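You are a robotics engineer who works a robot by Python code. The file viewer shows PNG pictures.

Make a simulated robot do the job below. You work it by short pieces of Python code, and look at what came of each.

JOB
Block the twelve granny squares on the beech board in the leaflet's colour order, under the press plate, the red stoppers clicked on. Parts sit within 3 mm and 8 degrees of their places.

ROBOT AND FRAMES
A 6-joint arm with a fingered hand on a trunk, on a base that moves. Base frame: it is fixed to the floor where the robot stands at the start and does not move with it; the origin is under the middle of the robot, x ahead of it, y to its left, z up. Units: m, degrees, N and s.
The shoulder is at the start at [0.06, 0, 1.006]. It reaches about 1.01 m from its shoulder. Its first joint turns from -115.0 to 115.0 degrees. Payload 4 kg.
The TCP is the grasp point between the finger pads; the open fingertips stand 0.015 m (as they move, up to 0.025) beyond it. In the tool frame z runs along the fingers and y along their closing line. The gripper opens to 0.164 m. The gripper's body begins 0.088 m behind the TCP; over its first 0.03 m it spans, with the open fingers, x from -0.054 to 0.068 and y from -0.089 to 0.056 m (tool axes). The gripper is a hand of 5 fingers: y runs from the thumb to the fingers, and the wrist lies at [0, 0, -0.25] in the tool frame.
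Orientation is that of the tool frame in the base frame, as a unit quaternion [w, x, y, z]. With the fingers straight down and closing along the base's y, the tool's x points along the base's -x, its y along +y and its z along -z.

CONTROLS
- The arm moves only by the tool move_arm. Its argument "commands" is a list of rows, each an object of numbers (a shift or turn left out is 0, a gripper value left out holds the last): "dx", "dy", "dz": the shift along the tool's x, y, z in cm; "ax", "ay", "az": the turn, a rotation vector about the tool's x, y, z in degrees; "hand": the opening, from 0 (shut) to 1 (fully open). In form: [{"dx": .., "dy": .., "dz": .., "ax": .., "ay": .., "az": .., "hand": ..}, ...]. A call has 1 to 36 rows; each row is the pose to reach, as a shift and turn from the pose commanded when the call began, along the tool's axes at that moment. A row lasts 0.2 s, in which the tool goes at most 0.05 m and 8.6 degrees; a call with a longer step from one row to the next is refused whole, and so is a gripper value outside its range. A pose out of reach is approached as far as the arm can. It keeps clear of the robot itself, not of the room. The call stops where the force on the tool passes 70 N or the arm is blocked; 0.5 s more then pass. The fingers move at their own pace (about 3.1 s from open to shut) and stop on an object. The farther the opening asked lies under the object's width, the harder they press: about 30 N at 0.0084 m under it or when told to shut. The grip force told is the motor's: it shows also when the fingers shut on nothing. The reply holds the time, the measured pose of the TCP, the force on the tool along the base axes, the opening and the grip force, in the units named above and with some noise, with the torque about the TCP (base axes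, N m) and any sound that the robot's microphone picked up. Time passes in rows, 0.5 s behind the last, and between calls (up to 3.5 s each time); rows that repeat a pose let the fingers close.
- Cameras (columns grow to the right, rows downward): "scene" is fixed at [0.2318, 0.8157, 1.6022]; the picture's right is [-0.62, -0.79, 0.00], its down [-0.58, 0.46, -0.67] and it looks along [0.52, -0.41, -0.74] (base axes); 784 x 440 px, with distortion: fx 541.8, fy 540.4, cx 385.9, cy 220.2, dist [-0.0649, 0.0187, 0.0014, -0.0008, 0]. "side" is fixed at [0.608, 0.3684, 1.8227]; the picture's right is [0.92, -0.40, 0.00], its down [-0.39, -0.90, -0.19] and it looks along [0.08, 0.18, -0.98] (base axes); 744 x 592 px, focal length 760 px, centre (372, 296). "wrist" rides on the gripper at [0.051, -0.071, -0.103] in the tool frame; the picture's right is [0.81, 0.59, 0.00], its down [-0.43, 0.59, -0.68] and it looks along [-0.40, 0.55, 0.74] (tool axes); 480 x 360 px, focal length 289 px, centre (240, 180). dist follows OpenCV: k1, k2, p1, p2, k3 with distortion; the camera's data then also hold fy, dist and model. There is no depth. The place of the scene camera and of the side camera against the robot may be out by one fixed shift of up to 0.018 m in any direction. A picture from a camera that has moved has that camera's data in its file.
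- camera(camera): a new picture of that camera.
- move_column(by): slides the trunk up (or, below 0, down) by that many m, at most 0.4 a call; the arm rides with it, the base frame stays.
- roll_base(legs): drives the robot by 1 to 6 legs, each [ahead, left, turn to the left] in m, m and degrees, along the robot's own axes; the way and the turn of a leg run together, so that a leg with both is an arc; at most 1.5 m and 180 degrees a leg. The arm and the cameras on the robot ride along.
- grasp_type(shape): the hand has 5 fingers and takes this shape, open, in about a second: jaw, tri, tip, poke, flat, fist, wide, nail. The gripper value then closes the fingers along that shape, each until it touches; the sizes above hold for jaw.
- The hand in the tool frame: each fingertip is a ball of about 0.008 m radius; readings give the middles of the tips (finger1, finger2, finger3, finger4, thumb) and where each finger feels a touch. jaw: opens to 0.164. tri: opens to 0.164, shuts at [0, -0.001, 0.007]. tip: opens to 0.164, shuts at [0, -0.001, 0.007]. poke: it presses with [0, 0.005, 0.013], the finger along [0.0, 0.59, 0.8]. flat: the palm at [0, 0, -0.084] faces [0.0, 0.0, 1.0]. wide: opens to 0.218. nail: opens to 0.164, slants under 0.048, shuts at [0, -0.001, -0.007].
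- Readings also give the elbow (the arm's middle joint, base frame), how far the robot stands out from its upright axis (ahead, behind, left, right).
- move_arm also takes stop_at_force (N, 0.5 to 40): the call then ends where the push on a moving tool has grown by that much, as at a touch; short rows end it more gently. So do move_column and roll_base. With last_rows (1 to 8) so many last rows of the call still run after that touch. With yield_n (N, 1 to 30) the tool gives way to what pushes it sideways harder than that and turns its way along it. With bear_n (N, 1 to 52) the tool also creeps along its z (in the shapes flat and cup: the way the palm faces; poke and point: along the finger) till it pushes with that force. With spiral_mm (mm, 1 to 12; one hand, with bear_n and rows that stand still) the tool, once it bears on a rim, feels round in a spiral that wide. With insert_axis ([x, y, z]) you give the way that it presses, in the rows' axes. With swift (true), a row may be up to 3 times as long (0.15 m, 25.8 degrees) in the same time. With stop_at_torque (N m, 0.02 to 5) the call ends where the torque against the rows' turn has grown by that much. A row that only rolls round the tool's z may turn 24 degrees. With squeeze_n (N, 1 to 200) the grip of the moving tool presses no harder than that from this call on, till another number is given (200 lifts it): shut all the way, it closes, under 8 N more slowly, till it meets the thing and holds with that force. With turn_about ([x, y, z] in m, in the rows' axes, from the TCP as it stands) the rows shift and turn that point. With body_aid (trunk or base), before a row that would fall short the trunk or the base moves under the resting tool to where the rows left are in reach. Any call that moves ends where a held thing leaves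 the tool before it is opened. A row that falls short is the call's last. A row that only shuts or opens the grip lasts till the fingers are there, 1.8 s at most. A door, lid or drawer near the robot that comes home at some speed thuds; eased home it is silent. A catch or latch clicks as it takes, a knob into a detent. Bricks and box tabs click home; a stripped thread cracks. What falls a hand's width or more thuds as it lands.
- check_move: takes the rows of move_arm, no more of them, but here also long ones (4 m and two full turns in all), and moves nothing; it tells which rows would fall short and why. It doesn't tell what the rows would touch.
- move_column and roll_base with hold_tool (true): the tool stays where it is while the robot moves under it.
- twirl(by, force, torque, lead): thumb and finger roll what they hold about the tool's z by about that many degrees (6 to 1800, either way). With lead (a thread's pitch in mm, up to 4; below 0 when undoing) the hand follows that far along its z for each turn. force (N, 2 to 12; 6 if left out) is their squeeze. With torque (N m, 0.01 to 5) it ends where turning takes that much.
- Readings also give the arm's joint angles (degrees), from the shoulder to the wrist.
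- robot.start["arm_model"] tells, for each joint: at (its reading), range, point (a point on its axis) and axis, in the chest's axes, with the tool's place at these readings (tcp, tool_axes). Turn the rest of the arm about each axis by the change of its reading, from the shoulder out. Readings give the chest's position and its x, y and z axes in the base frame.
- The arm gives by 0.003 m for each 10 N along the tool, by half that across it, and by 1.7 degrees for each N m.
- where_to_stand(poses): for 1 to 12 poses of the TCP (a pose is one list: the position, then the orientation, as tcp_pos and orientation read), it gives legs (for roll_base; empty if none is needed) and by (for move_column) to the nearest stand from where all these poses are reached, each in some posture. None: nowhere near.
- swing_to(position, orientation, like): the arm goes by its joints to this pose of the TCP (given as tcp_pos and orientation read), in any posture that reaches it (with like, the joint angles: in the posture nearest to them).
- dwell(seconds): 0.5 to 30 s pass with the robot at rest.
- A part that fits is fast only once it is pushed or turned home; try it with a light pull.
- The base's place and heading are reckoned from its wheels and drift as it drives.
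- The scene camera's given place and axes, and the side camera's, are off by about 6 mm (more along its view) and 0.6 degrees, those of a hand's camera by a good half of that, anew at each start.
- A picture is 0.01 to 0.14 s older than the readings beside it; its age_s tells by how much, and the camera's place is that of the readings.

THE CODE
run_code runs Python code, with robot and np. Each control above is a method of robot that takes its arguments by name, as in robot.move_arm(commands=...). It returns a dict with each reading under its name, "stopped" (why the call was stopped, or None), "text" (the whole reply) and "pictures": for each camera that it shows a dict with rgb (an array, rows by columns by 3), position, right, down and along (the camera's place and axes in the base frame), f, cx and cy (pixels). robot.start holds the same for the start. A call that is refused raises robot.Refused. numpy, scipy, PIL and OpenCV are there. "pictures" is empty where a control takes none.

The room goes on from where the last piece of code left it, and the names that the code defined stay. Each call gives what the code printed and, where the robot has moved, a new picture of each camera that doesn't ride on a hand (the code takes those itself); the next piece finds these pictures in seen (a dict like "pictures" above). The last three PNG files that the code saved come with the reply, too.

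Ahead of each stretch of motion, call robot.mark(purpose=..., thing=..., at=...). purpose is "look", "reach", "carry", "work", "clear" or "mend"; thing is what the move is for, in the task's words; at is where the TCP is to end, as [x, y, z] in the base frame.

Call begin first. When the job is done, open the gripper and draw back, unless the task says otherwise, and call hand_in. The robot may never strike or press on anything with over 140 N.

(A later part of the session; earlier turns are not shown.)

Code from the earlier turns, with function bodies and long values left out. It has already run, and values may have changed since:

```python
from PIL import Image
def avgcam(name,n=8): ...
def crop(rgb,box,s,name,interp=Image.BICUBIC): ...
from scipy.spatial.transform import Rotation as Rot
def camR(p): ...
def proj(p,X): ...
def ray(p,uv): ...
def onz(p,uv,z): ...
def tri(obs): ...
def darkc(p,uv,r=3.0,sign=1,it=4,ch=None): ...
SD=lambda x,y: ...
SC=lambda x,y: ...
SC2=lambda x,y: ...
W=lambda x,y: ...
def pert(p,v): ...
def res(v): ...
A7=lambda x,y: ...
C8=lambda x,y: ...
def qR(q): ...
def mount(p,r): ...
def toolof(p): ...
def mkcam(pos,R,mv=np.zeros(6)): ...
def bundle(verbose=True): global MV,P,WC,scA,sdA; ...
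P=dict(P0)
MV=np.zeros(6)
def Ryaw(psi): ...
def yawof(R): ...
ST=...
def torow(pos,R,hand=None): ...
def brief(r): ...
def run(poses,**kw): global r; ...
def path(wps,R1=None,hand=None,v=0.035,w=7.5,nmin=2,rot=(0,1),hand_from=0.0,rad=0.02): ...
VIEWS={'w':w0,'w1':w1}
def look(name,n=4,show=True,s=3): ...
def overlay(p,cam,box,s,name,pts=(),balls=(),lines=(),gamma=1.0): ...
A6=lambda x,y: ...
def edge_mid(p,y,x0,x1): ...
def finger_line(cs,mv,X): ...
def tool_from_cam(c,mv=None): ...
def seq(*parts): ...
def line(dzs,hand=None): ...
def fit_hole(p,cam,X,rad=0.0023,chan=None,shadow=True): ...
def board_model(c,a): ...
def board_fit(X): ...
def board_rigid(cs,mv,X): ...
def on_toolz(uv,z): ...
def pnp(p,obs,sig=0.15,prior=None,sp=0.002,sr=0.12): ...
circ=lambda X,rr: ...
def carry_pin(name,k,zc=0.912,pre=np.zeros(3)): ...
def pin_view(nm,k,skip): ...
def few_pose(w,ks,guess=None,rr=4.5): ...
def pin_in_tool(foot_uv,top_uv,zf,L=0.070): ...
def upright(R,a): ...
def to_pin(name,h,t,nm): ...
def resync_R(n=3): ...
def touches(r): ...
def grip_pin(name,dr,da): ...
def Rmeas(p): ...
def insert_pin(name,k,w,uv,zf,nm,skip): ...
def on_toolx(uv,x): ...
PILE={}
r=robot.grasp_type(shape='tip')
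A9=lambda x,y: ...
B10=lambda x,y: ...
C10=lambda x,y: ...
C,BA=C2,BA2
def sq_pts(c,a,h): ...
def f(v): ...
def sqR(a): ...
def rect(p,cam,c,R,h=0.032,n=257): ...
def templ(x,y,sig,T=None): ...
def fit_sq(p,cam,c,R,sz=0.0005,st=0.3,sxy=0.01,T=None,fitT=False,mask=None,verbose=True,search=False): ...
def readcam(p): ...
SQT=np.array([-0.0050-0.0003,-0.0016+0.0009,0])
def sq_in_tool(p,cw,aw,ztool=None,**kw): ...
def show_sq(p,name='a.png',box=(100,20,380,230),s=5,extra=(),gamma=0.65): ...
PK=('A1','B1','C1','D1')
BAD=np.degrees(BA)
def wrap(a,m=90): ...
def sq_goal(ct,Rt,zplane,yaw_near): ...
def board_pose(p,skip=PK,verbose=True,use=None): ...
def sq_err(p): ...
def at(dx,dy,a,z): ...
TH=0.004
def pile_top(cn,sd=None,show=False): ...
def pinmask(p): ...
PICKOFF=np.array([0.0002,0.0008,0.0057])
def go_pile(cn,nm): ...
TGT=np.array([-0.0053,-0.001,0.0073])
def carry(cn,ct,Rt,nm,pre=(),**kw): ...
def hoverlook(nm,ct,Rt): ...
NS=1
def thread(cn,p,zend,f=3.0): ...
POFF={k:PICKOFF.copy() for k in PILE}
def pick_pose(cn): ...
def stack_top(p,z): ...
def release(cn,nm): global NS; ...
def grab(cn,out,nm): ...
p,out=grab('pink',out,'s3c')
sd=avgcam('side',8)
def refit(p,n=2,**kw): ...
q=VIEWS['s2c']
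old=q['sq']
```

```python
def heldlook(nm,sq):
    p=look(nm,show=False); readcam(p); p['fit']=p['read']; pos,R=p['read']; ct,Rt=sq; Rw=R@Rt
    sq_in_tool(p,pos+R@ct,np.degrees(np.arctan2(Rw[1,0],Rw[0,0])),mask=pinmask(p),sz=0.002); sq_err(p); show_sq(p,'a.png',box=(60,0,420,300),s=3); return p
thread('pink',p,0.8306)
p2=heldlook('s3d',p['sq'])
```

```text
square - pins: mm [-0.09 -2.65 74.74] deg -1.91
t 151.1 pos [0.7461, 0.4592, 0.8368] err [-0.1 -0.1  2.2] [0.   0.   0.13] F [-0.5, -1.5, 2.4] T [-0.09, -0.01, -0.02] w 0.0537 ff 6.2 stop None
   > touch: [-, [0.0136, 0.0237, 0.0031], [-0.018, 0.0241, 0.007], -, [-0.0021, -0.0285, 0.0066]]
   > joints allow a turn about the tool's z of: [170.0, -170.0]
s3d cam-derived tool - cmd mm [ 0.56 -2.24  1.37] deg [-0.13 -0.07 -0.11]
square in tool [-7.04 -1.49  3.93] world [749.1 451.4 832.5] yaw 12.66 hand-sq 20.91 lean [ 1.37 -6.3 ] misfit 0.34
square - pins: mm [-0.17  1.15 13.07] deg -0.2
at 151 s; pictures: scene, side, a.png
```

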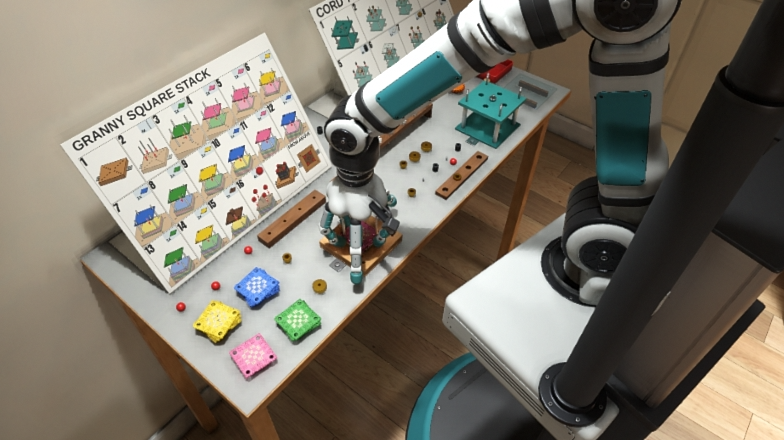

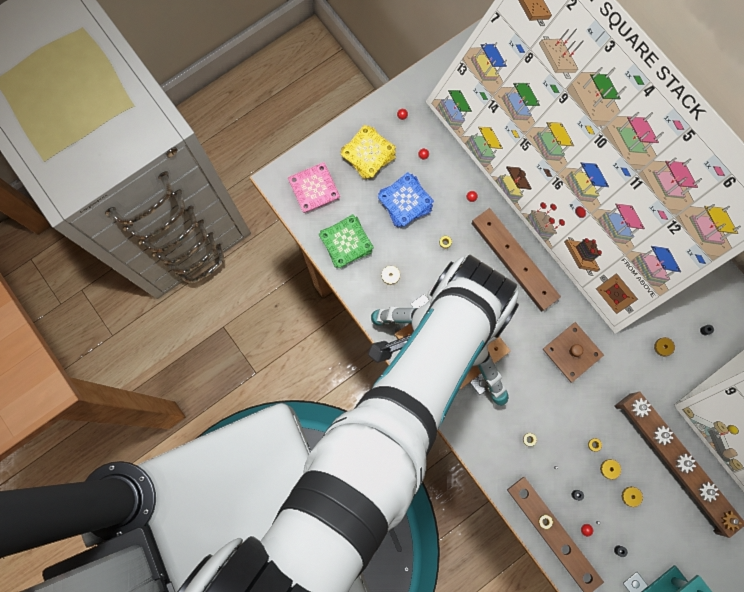

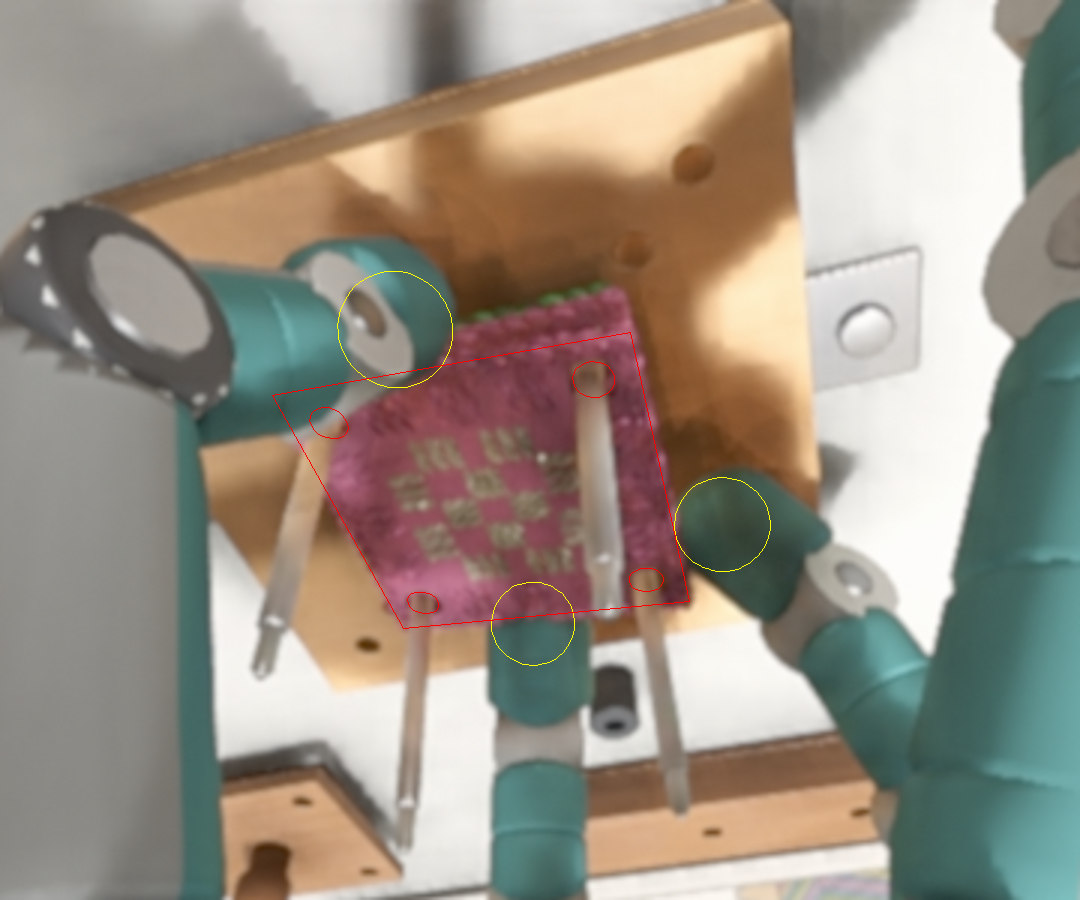

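```python
pr=release('pink','s3e')
sd=avgcam('side',8)
for cn in PILE: pile_top(cn,sd)
```

```text
t 152.6 pos [0.7467, 0.4584, 0.8364] err [ 0.5 -0.9  1.8] [ 0.1  -0.05  0.13] F [-0.5, -0.5, 0.6] T [0.02, 0.01, -0.03] w 0.0688 ff 0.0 stop None
   > mean force: [-0.08, -0.03, 0.65]
   > joints allow a turn about the tool's z of: [170.0, -170.0]
s3e cam-derived tool - cmd mm [-1.69 -1.83 -0.02] deg [ 0.03 -0.09  0.1 ]
square in tool [-7.13 -1.78  6.35] world [748.1 451.  829.2] yaw 13.23 hand-sq 20.44 lean [-0.09 -0.04] misfit 0.33
layer 3 plane above board mm 9.7
green top [674.2 635.6 818.8] shift [ 0.  -1.1] yaw 7.5 expected 7.4 misfit 0.19
pink top [663.8 725.7 814.8] shift [-2.3 -0.3] yaw 0.3 expected 0.5 misfit 0.22
yellow top [753.6 741.6 822.8] shift [-0.1 -0.8] yaw 29.8 expected 29.1 misfit 0.25
blue top [772.5 656.3 822.8] shift [-0.4 -0.5] yaw 16.4 expected 16.3 misfit 0.19
at 153 s; pictures: scene, side, b.png
```

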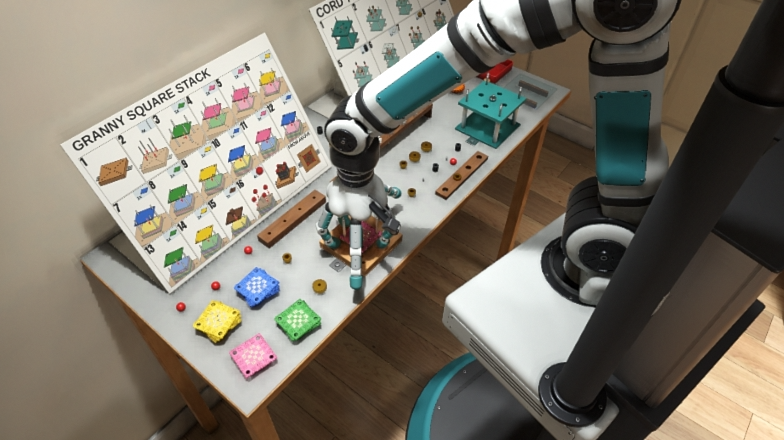

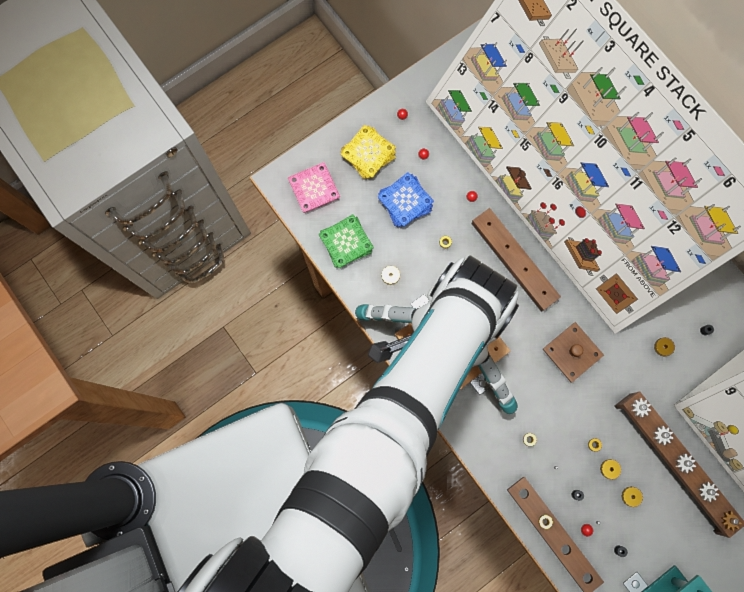

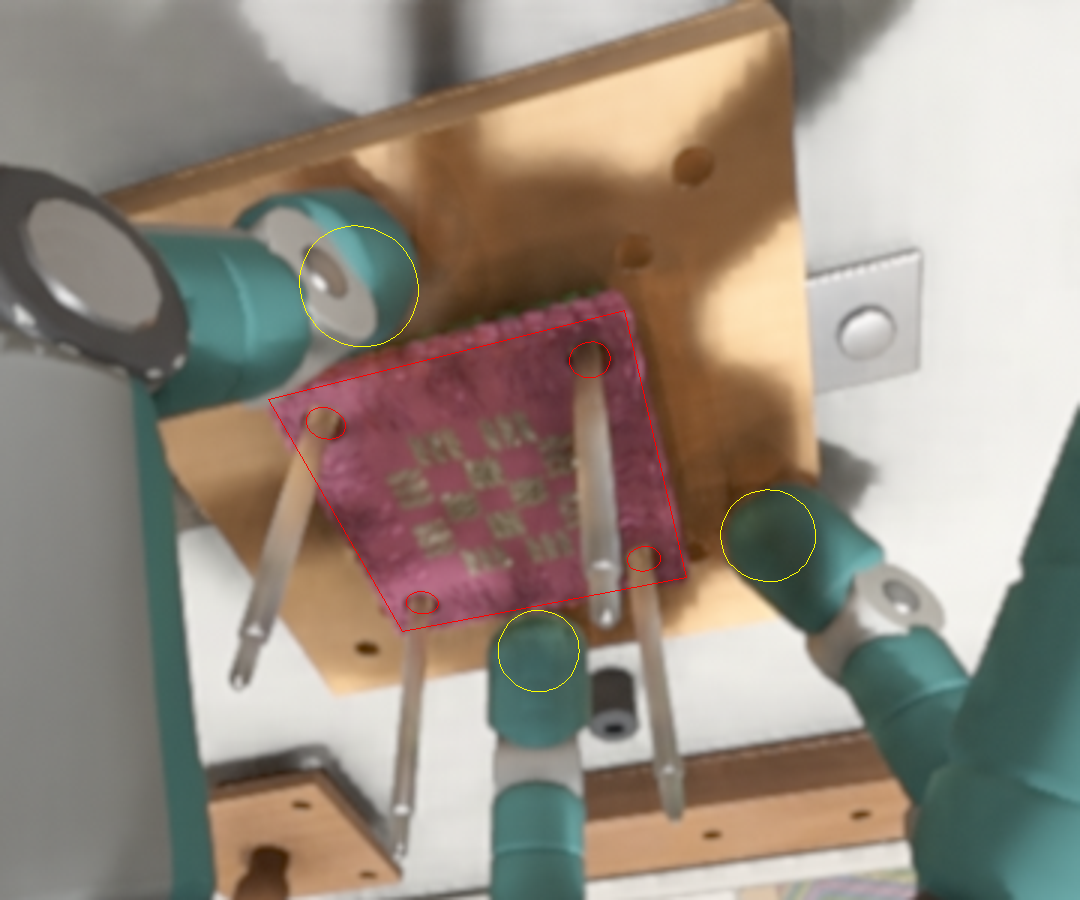

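```python
def pinview(p,name,ks=('D2','D3','B3'),z=0.880):
    pos,R=p['fit']; cam=mkcam(pos,R,MV); ims=[]
    for k in PK:
        X=np.r_[P[k][:2],z]; u,v=proj(cam,X)[0]; u=int(np.clip(u,25,455)); v=int(np.clip(v,40,345))
        L=[[np.r_[P[k][:2],0.85],X]]
        overlay(p,cam,(u-25,v-40,u+25,v+15),8,'t.png',pts=[X,np.r_[P[k][:2],0.8725]],lines=L,gamma=1.0); ims.append(np.array(Image.open('t.png')))
    return np.hstack(ims)
rows=[]
for nm in ('s2e','s3e'):
    p_=VIEWS[nm]; few_pose(p_,['D3','B3','D2'],guess=p_['read'][0],rr=6); print(np.round((p_['fit'][0]-p_['read'][0])*1e3,2)); rows.append(pinview(p_,'x'))
Image.fromarray(np.vstack(rows)).save('a.png'); print(PK)
```

```text
tool [0.74613 0.45621 0.83637] -cmd [-0.42 -1.21  1.04] res 0.64
[-0.37 -0.73  0.06]
tool [0.74578 0.4578  0.8358 ] -cmd [-0.38 -1.46  1.16] res 0.41
[ 0.2  -0.12  0.29]
('A1', 'B1', 'C1', 'D1')
at 153 s; pictures: t.png, a.png
```

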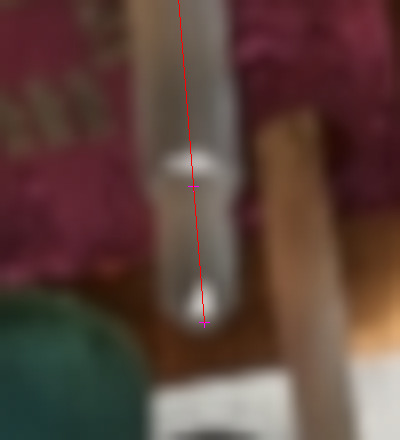

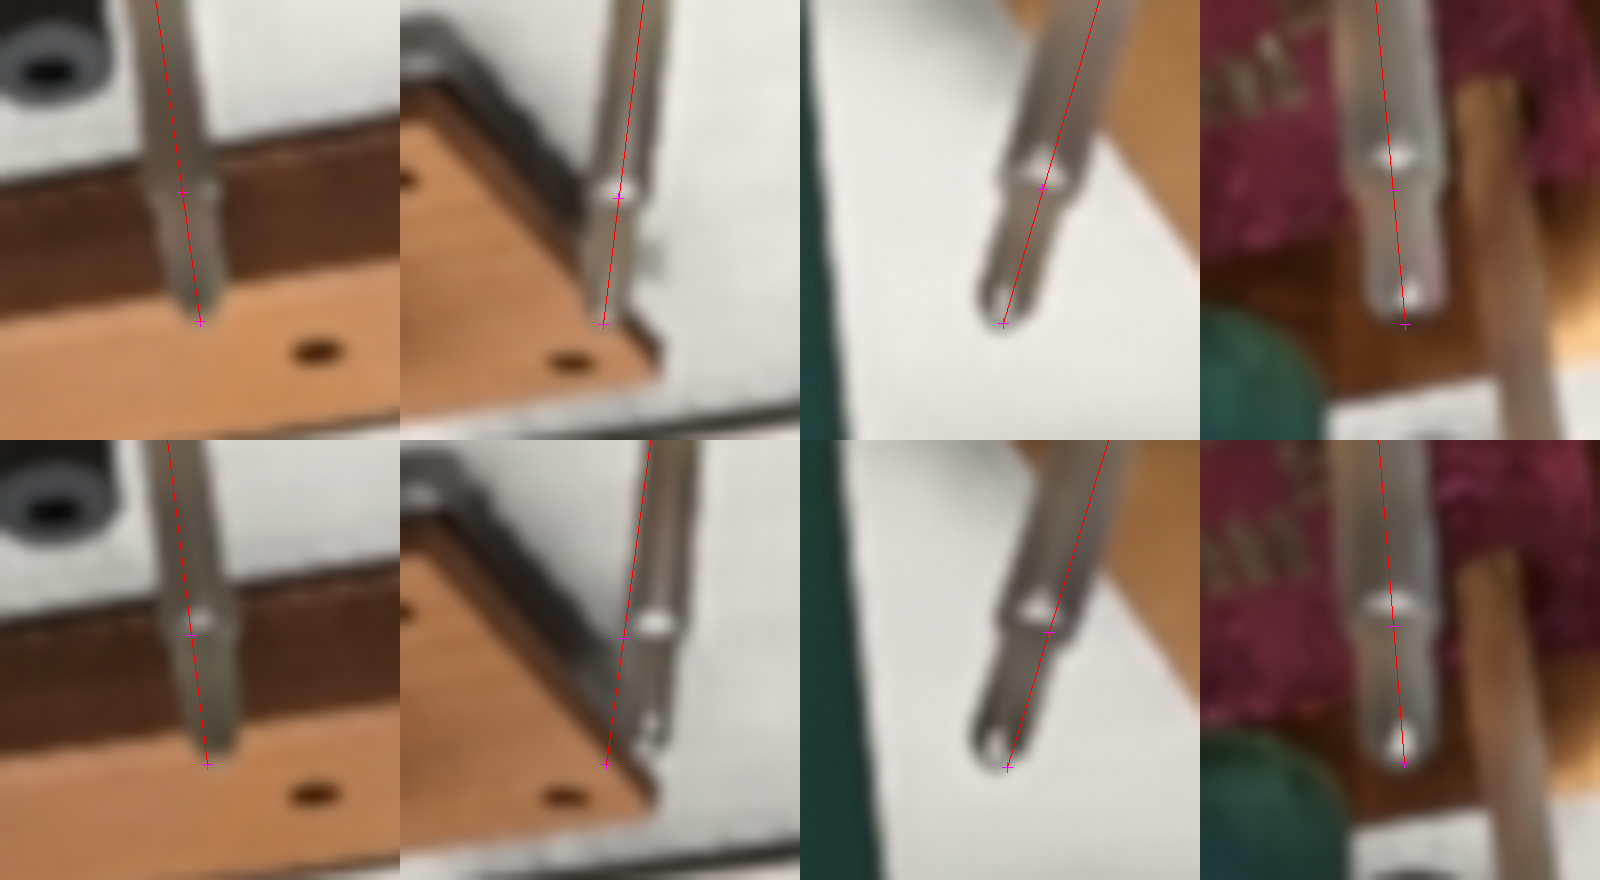

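```python
TGT=np.array([-0.0053,-0.001,0.0077])
POFF['yellow']=PICKOFF+[0.0012,0.0008,-0.0018]; POFF['blue']=PICKOFF+[0.0008,0.0005,-0.0012]; POFF['green']=PICKOFF+[0.0004,0.0003,-0.0005]
p,out=go_pile('yellow','s4a')
```

```text
t 156.2 pos [0.7515, 0.7473, 0.8279] err [-0.   0.   1.2] [ 0.4   0.09 -0.01] F [0.2, 0.2, -0.8] T [0.0, 0.01, -0.01] w 0.0687 ff 0.0 stop None
   > joints allow a turn about the tool's z of: [160.0, -180.0]
s4a cam-derived tool - cmd mm [ 0.65 -0.31  0.78] deg [ 0.34 -0.05 -0.08]
square in tool [-4.91 -1.59  6.88] world [754.4 742.7 820.8] yaw 29.7 hand-sq 18.07 lean [-0.04 -0.08] misfit 0.25
at 156 s; pictures: scene, side, a.png
```

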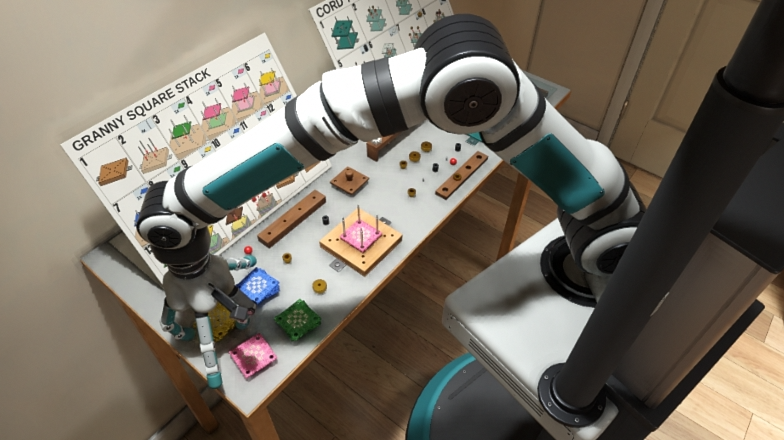

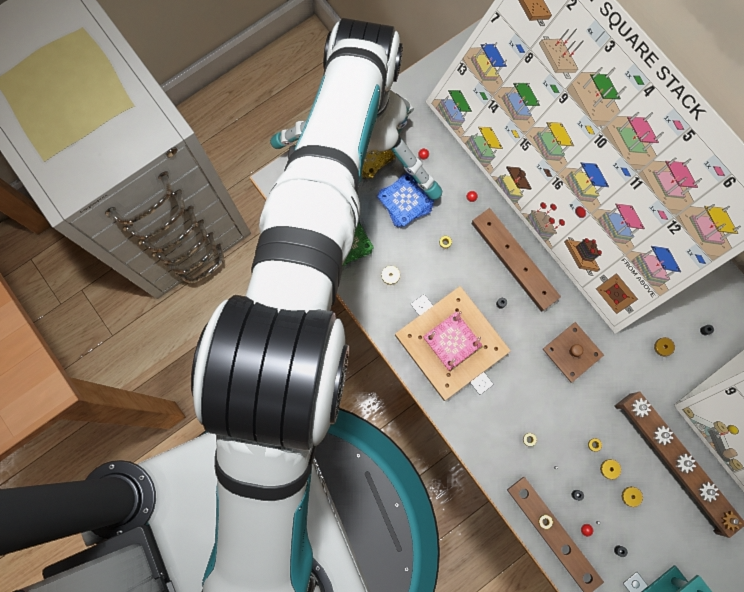

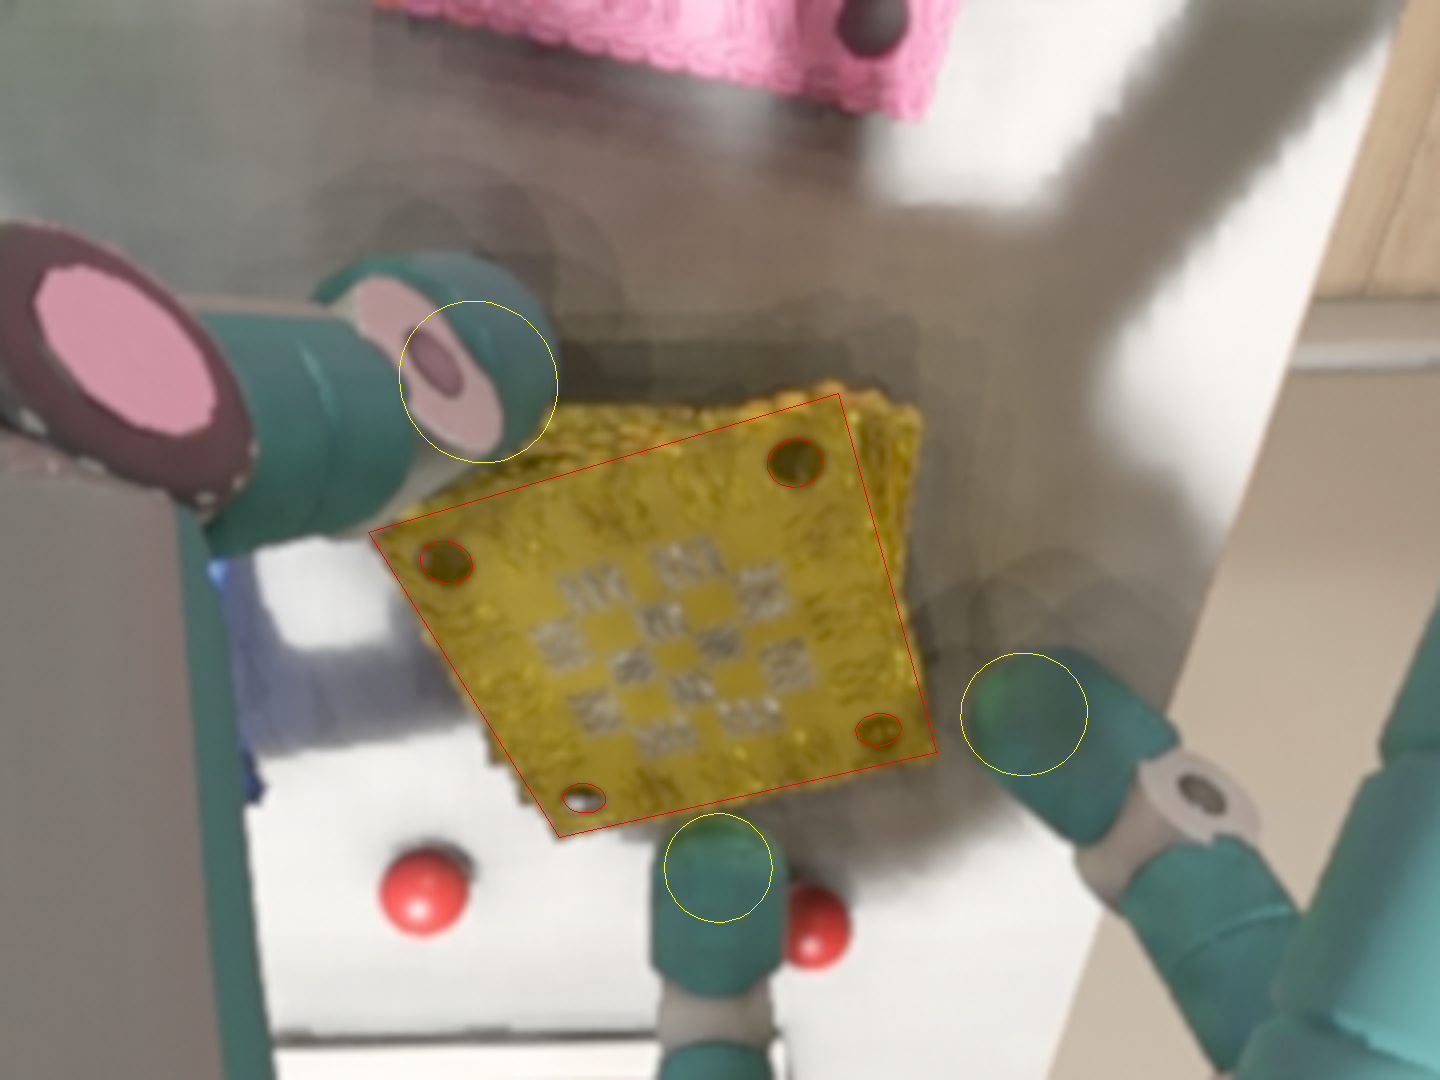

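```python
OFFB=np.array([0.0005,-0.0015,0.001])
def grab(cn,out,nm):
    ct,Rt,cw,aw=out; d=ct-TGT; d[:2]*=(np.linalg.norm(d[:2])>0.0012); d[2]*=abs(d[2])>0.0006
    dpsi=wrap(aw+18-yawof(VIEWS[nm[:-1]+'a']['read'][1])); dpsi*=abs(dpsi)>1.5
    R=Ryaw(yawof(ST['R'])+dpsi); g=ST['pos']+ST['R']@(d+TGT)-R@TGT
    POFF[cn]=POFF[cn]+0.6*ST['R']@(ct-TGT); PILE[cn]['n']-=1
    pre=([(g,R,0.42)] if np.abs(d).max()>0 or dpsi else [])+[(g,R,0.0),(g,R,0.0)]
    ct=GRIP['ct'].copy(); Rt=Ryaw(GRIP['rel']).T@sqR(0)
    p,out=carry(cn,ct,Rt,nm,pre=pre,squeeze_n=9); out=refit(p,1,sz=0.002)
    GRIP['ct']=0.6*GRIP['ct']+0.4*p['sq'][0]; GRIP['rel']=0.6*GRIP['rel']+0.4*(yawof(p['read'][1])-out[3]); return p,out
GRIP=dict(ct=np.array([-0.0062,-0.0014,0.0072]),rel=19.3)
p,out=grab('yellow',out,'s4c')
sd=avgcam('side',8); crop(sd['rgb'],(260,90,500,290),3,'b.png')
```

```text
t 160.7 pos [0.7461, 0.4573, 0.8993] err [-0.5 -0.5  1.6] [ 0.26 -0.01  0.1 ] F [0.0, -0.4, -0.6] T [-0.02, -0.01, -0.04] w 0.0543 ff 9.2 stop None
   > touch: [-, [0.0123, 0.0249, 0.0071], [-0.0204, 0.022, 0.008], -, [-0.0023, -0.0296, 0.0082]]
   > joints allow a turn about the tool's z of: [170.0, -170.0]
s4c cam-derived tool - cmd mm [ 0.01 -0.62 -0.01] deg [ 0.23 -0.14 -0.03]
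square in tool [-6.79 -2.13  8.83] world [748.2 450.4 889.6] yaw 12.07 hand-sq 20.12 lean [-2.07 -0.5 ] misfit 0.3
board pnp rms 0.04 tool [0.74669 0.45611 0.89921] -cmd [ 0.06 -1.65  1.51] -read [ 0.32 -1.11  0.71] rot [ 0.23 -0.09  0.02] ['A3', 'C2', 'C3']
square - pins: mm [-0.72 -1.   70.93] deg -0.8
square in tool [-6.87 -2.04  8.98] world [748.3 450.4 889.5] yaw 12.07 hand-sq 20.12 lean [-2.16 -0.5 ] misfit 0.3
square - pins: mm [-0.61 -1.02 70.79] deg -0.79
at 161 s; pictures: scene, side, a.png, b.png
```

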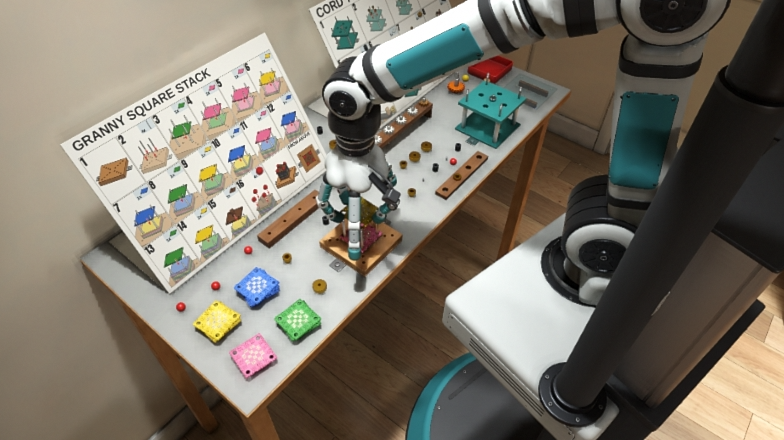

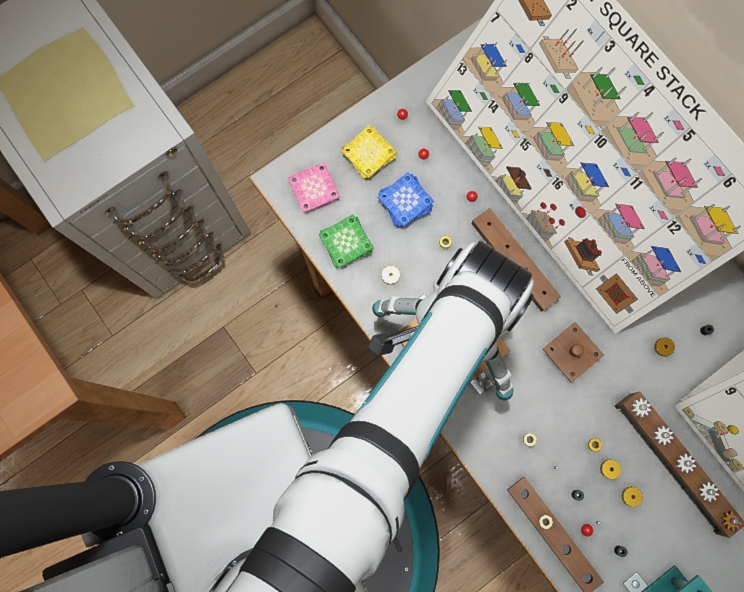

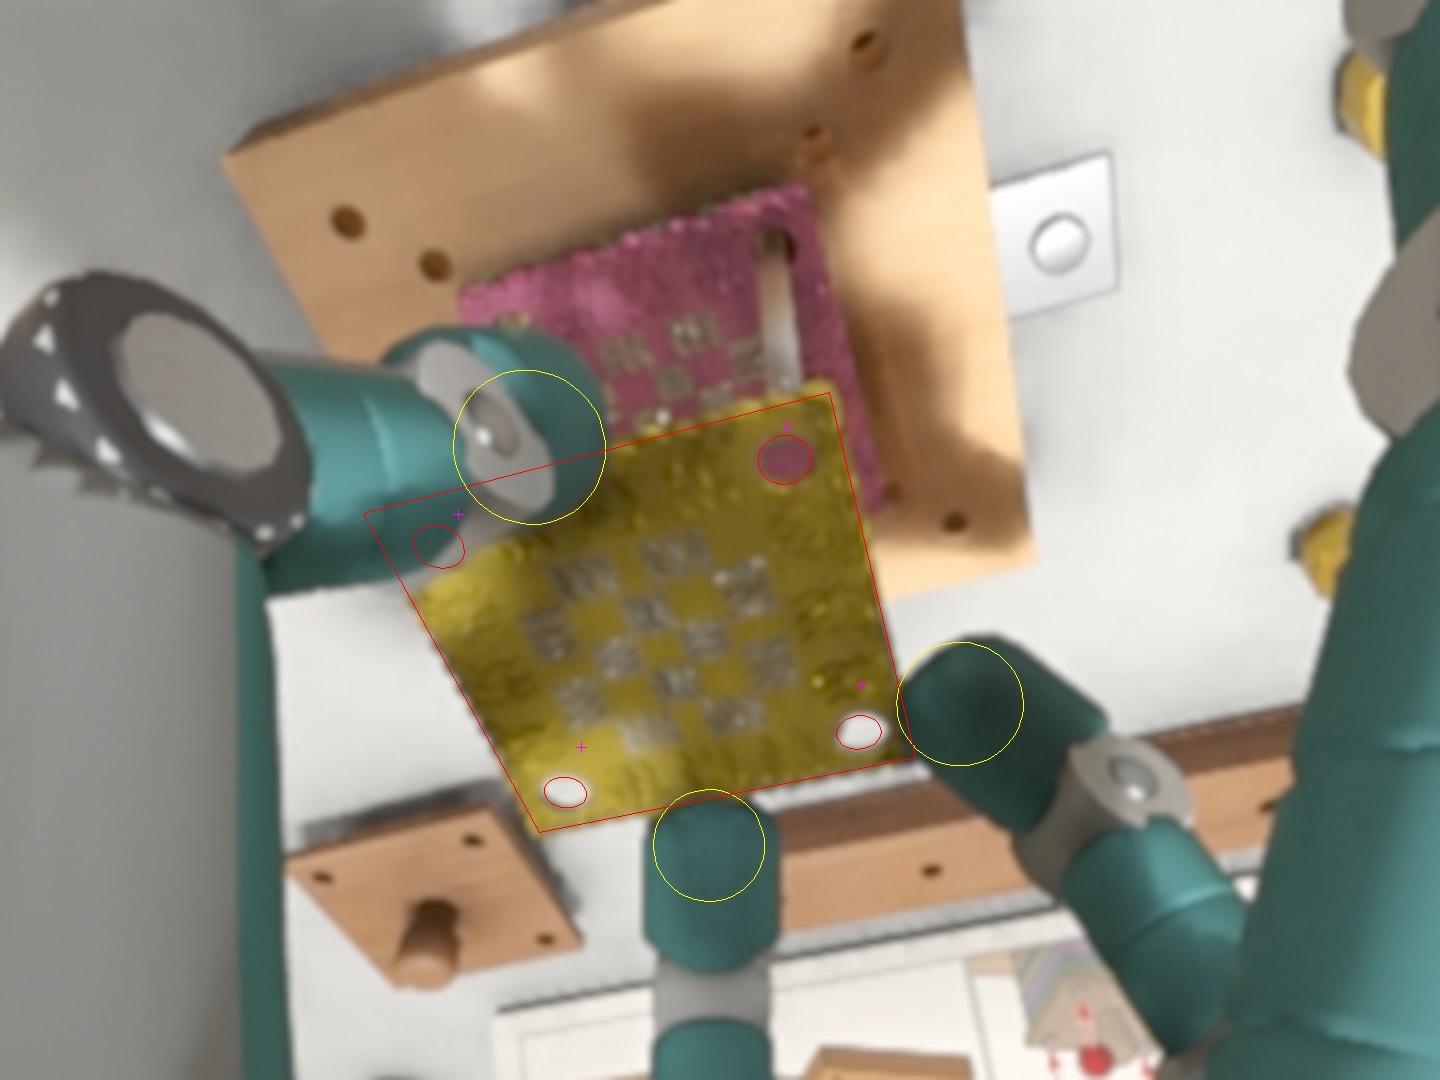

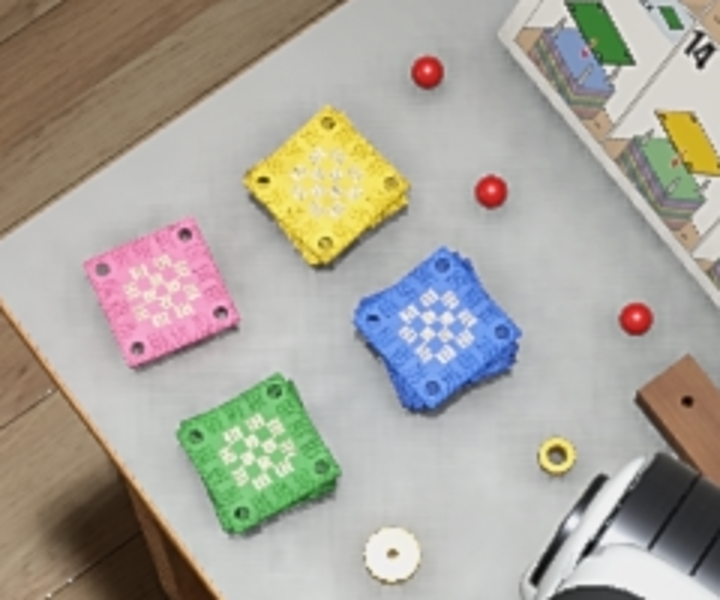

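```python
out=refit(p,2,sz=0.002,st=0.7)
PRIOR=np.array([0.0001,-0.00115])
def held_goal(p,d=(0,0),da=0.0,level=True):
    """commanded pose that puts the held square level on the pin axes (+d, +da) at its present height"""
    ct,Rt=p['sq']; pos,Ra=p['fit']; Rw=Ra@Rt; cw=pos+Ra@ct
    Rwant=sqR(BAD+da); 
    if not level or np.degrees(np.linalg.norm(Rw[:2,2]))<1.0:
        Rwant=sqR(wrap(BAD+da-np.degrees(np.arctan2(Rw[1,0],Rw[0,0]))))@Rw
    dR=Rwant@Rw.T; R=dR@p['st']['R']
    off=(pos-p['st']['pos']); rel=np.r_[0.5*(PRIOR-off[:2]),0]
    want=np.r_[C[:2]+np.array(d)*1e-3,cw[2]]
    g=want-(dR@Ra)@ct-off-rel
    return g,R,cw[2]
def thread(cn,p,zend,f=2.0,d=(0,0),da=0.0,wig=(),fin=(0,0)):
    g,R,zp=held_goal(p,d,da); g2,R2,_=held_goal(p,fin,0.0)
    at=lambda g,z:g+[0,0,z-zp]
    ps=[(at(g,z),R,None) for z in (max(zp-0.002,0.888),0.886,0.8835,0.881,0.879)]
    for w in wig:
        gw,Rw,_=held_goal(p,w,0.0); ps.append((at(gw,0.8782),Rw,None))
    ps+=[(at(g2,z),R2,None) for z in (0.8775,0.876,0.8745,0.873,0.871,0.868) if z>zend+0.001]; z=0.868
    if zend+0.002<z-0.001:
        n=int(np.ceil((z-0.002-zend)/0.005)); ps+=[(at(g2,z),R2,None) for z in np.linspace(z,zend+0.002,n+1)[1:]]
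    ps.append((at(g2,zend),R2,None))
    robot.mark(purpose='carry',thing=cn+' granny square',at=[float(x) for x in ps[-1][0]])
    run(ps,stop_at_force=f); ST['zoff']=g2[2]-zp; ST['zend']=zend
    if r['stopped']: ST['pos']=np.r_[ST['aim'][0][:2],r['tcp_pos'][2]-0.001]; print('hole plane at stop',round(ST['pos'][2]-ST['zoff'],4))
    return r
g,R,zp=held_goal(p,(0,0.5),0.8); print(np.round((g-ST['pos'])*1e3,2),np.round(np.degrees(Rot.from_matrix(R@ST['R'].T).as_rotvec()),2))
thread('yellow',p,0.8346,d=(0,0.5),da=0.8,wig=[(0.2,-0.9),(0.2,-0.9)],fin=(0,0.1))
p2=heldlook('s4d',p['sq'])
```

```text
square in tool [-7.04 -1.83  9.3 ] world [748.6 450.3 889.2] yaw 12.2 hand-sq 19.99 lean [-2.7  -0.78] misfit 0.29
square in tool [-7.05 -1.82  9.31] world [748.6 450.3 889.2] yaw 12.2 hand-sq 19.99 lean [-2.7  -0.78] misfit 0.29
square - pins: mm [-0.33 -1.05 70.46] deg -0.67
[0.57 1.38 0.  ] [-0.81  2.7   1.46]
t 161.8 pos [0.7478, 0.4584, 0.8956] err [ 0.5 -0.4 53.2] [ 0.4  -0.12  0.96] F [-0.2, -0.1, 0.4] T [0.02, 0.01, 0.0] w 0.0405 ff 0.0 stop stopped in row 4: the held thing left the tool; the commanded pose is now the measured one
   > joints allow a turn about the tool's z of: [170.0, -170.0]
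   > stopped in row 4: the held thing left the tool; the commanded pose is now the measured one
hole plane at stop 0.8868
s4d cam-derived tool - cmd mm [ 1.12 -0.82  1.01] deg [ 0.23 -0.06  0.97]
square in tool [-39.88  -3.77   8.44] world [766.8 422.9 886.6] yaw 35.78 hand-sq -1.96 lean [0.24 0.09] misfit 0.66
square - pins: mm [ 17.51 -27.41  67.23] deg 22.92
at 163 s; pictures: scene, side, a.png
```

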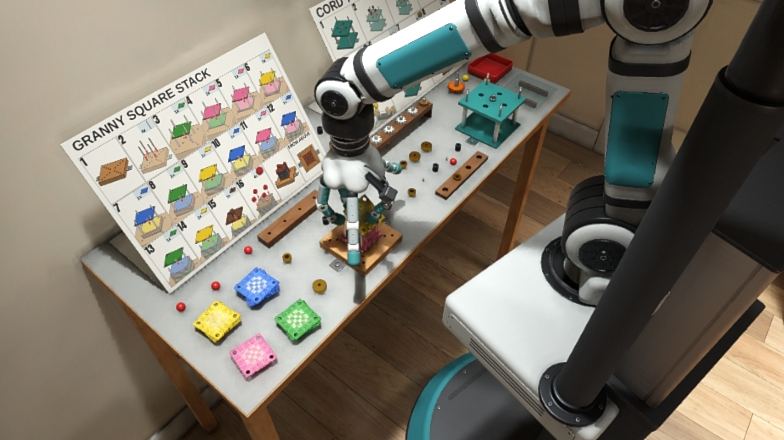

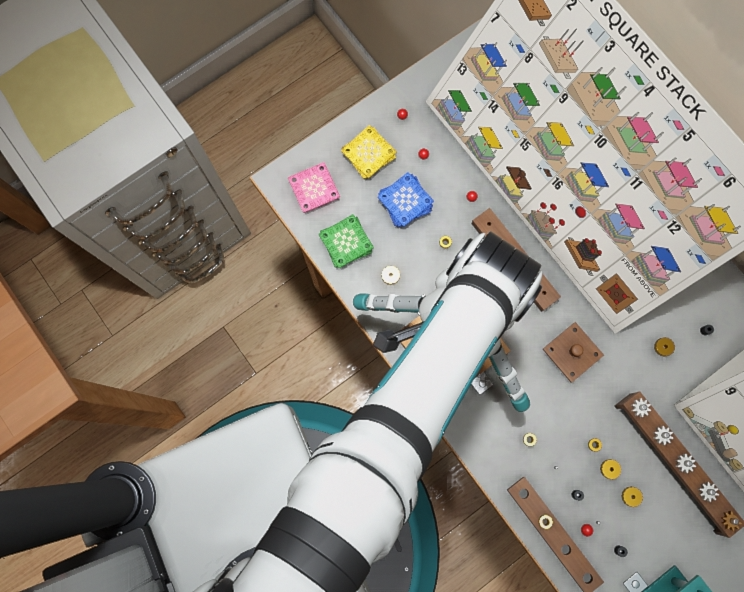

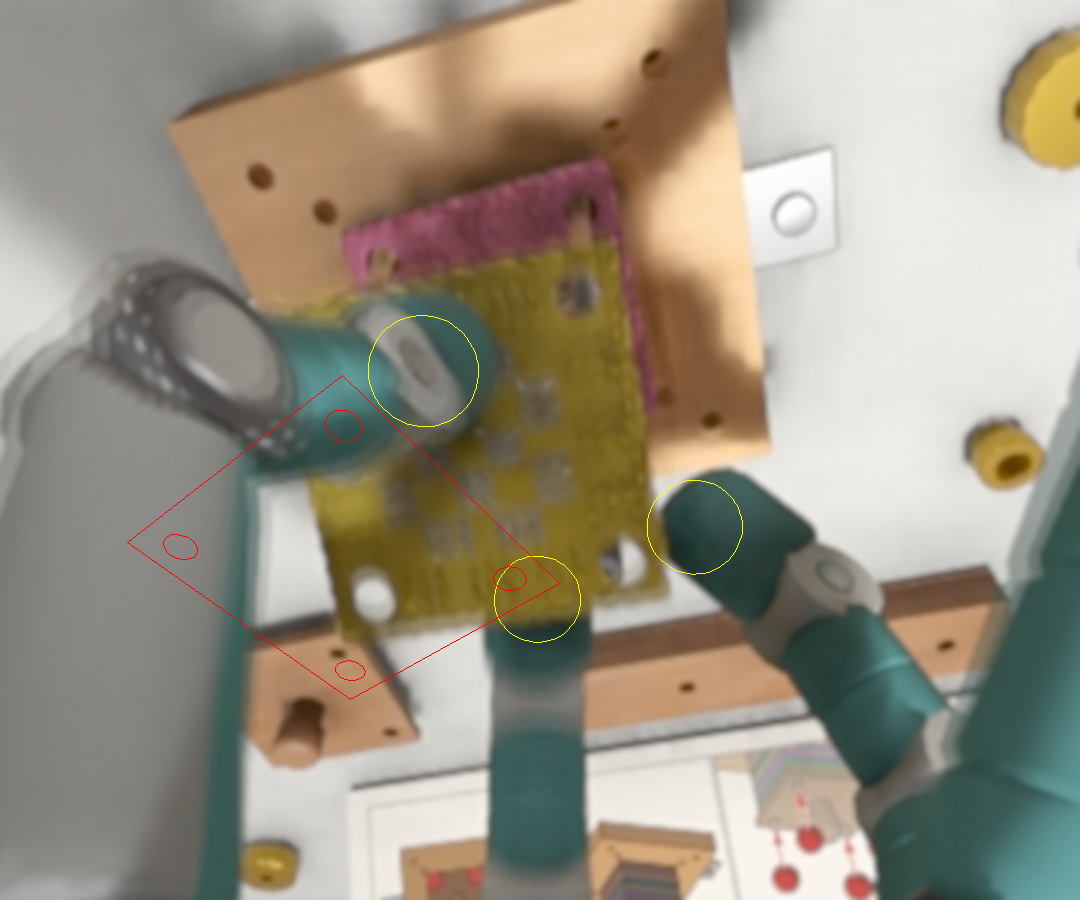

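```python
print(r['text'])
r0=robot.camera(camera='wrist'); print(r0['text'])
r=r0
p=look('s4x',show=False); crop(p['rgb'],(60,0,420,300),4,'a.png')
sc=avgcam('scene',8); crop(sc['rgb'],(310,170,420,280),10,'b.png')
```

```text
time: 161.8
tcp_pos: [0.7478, 0.4584, 0.8956]
orientation: [-0.018, 0.471, 0.882, -0.014]
force: [-0.2, -0.1, 0.4]
torque: [0.02, 0.01, 0.0]
width: 0.0405
finger_force: 0.0
shape: tip
fingertips: [[0.1115, -0.036, -0.0099], [0.0164, 0.0232, 0.0057], [-0.0161, 0.0223, 0.0062], [-0.1117, -0.036, -0.0094], [-0.0007, -0.0272, 0.0056]]
joint angles: [-32.2, 2.4, 0.0, 124.4, 1.2, 55.6, -2.3]
elbow: [0.4625, 0.2715, 1.356]
joints allow a turn about the tool's z of: [170.0, -170.0]
trunk travel left (down, up): [-0.534, 0.456]
robot x, y, heading: [0.3586, 0.2457, 0.2]
stands out: [0.46, 0.322, 0.308, 0.308]
chest position: [0.3591, 0.2458, 1.0052]
chest axes: [[1.0, 0.0029, -0.0006], [-0.0029, 1.0, -0.0015], [0.0006, 0.0015, 1.0]]
stopped in row 4: the held thing left the tool; the commanded pose is now the measured one
taken
s4x cam-derived tool - cmd mm [ 1.28 -0.79  0.94] deg [ 0.25 -0.08  0.97]
at 163 s; pictures: a.png, b.png
```

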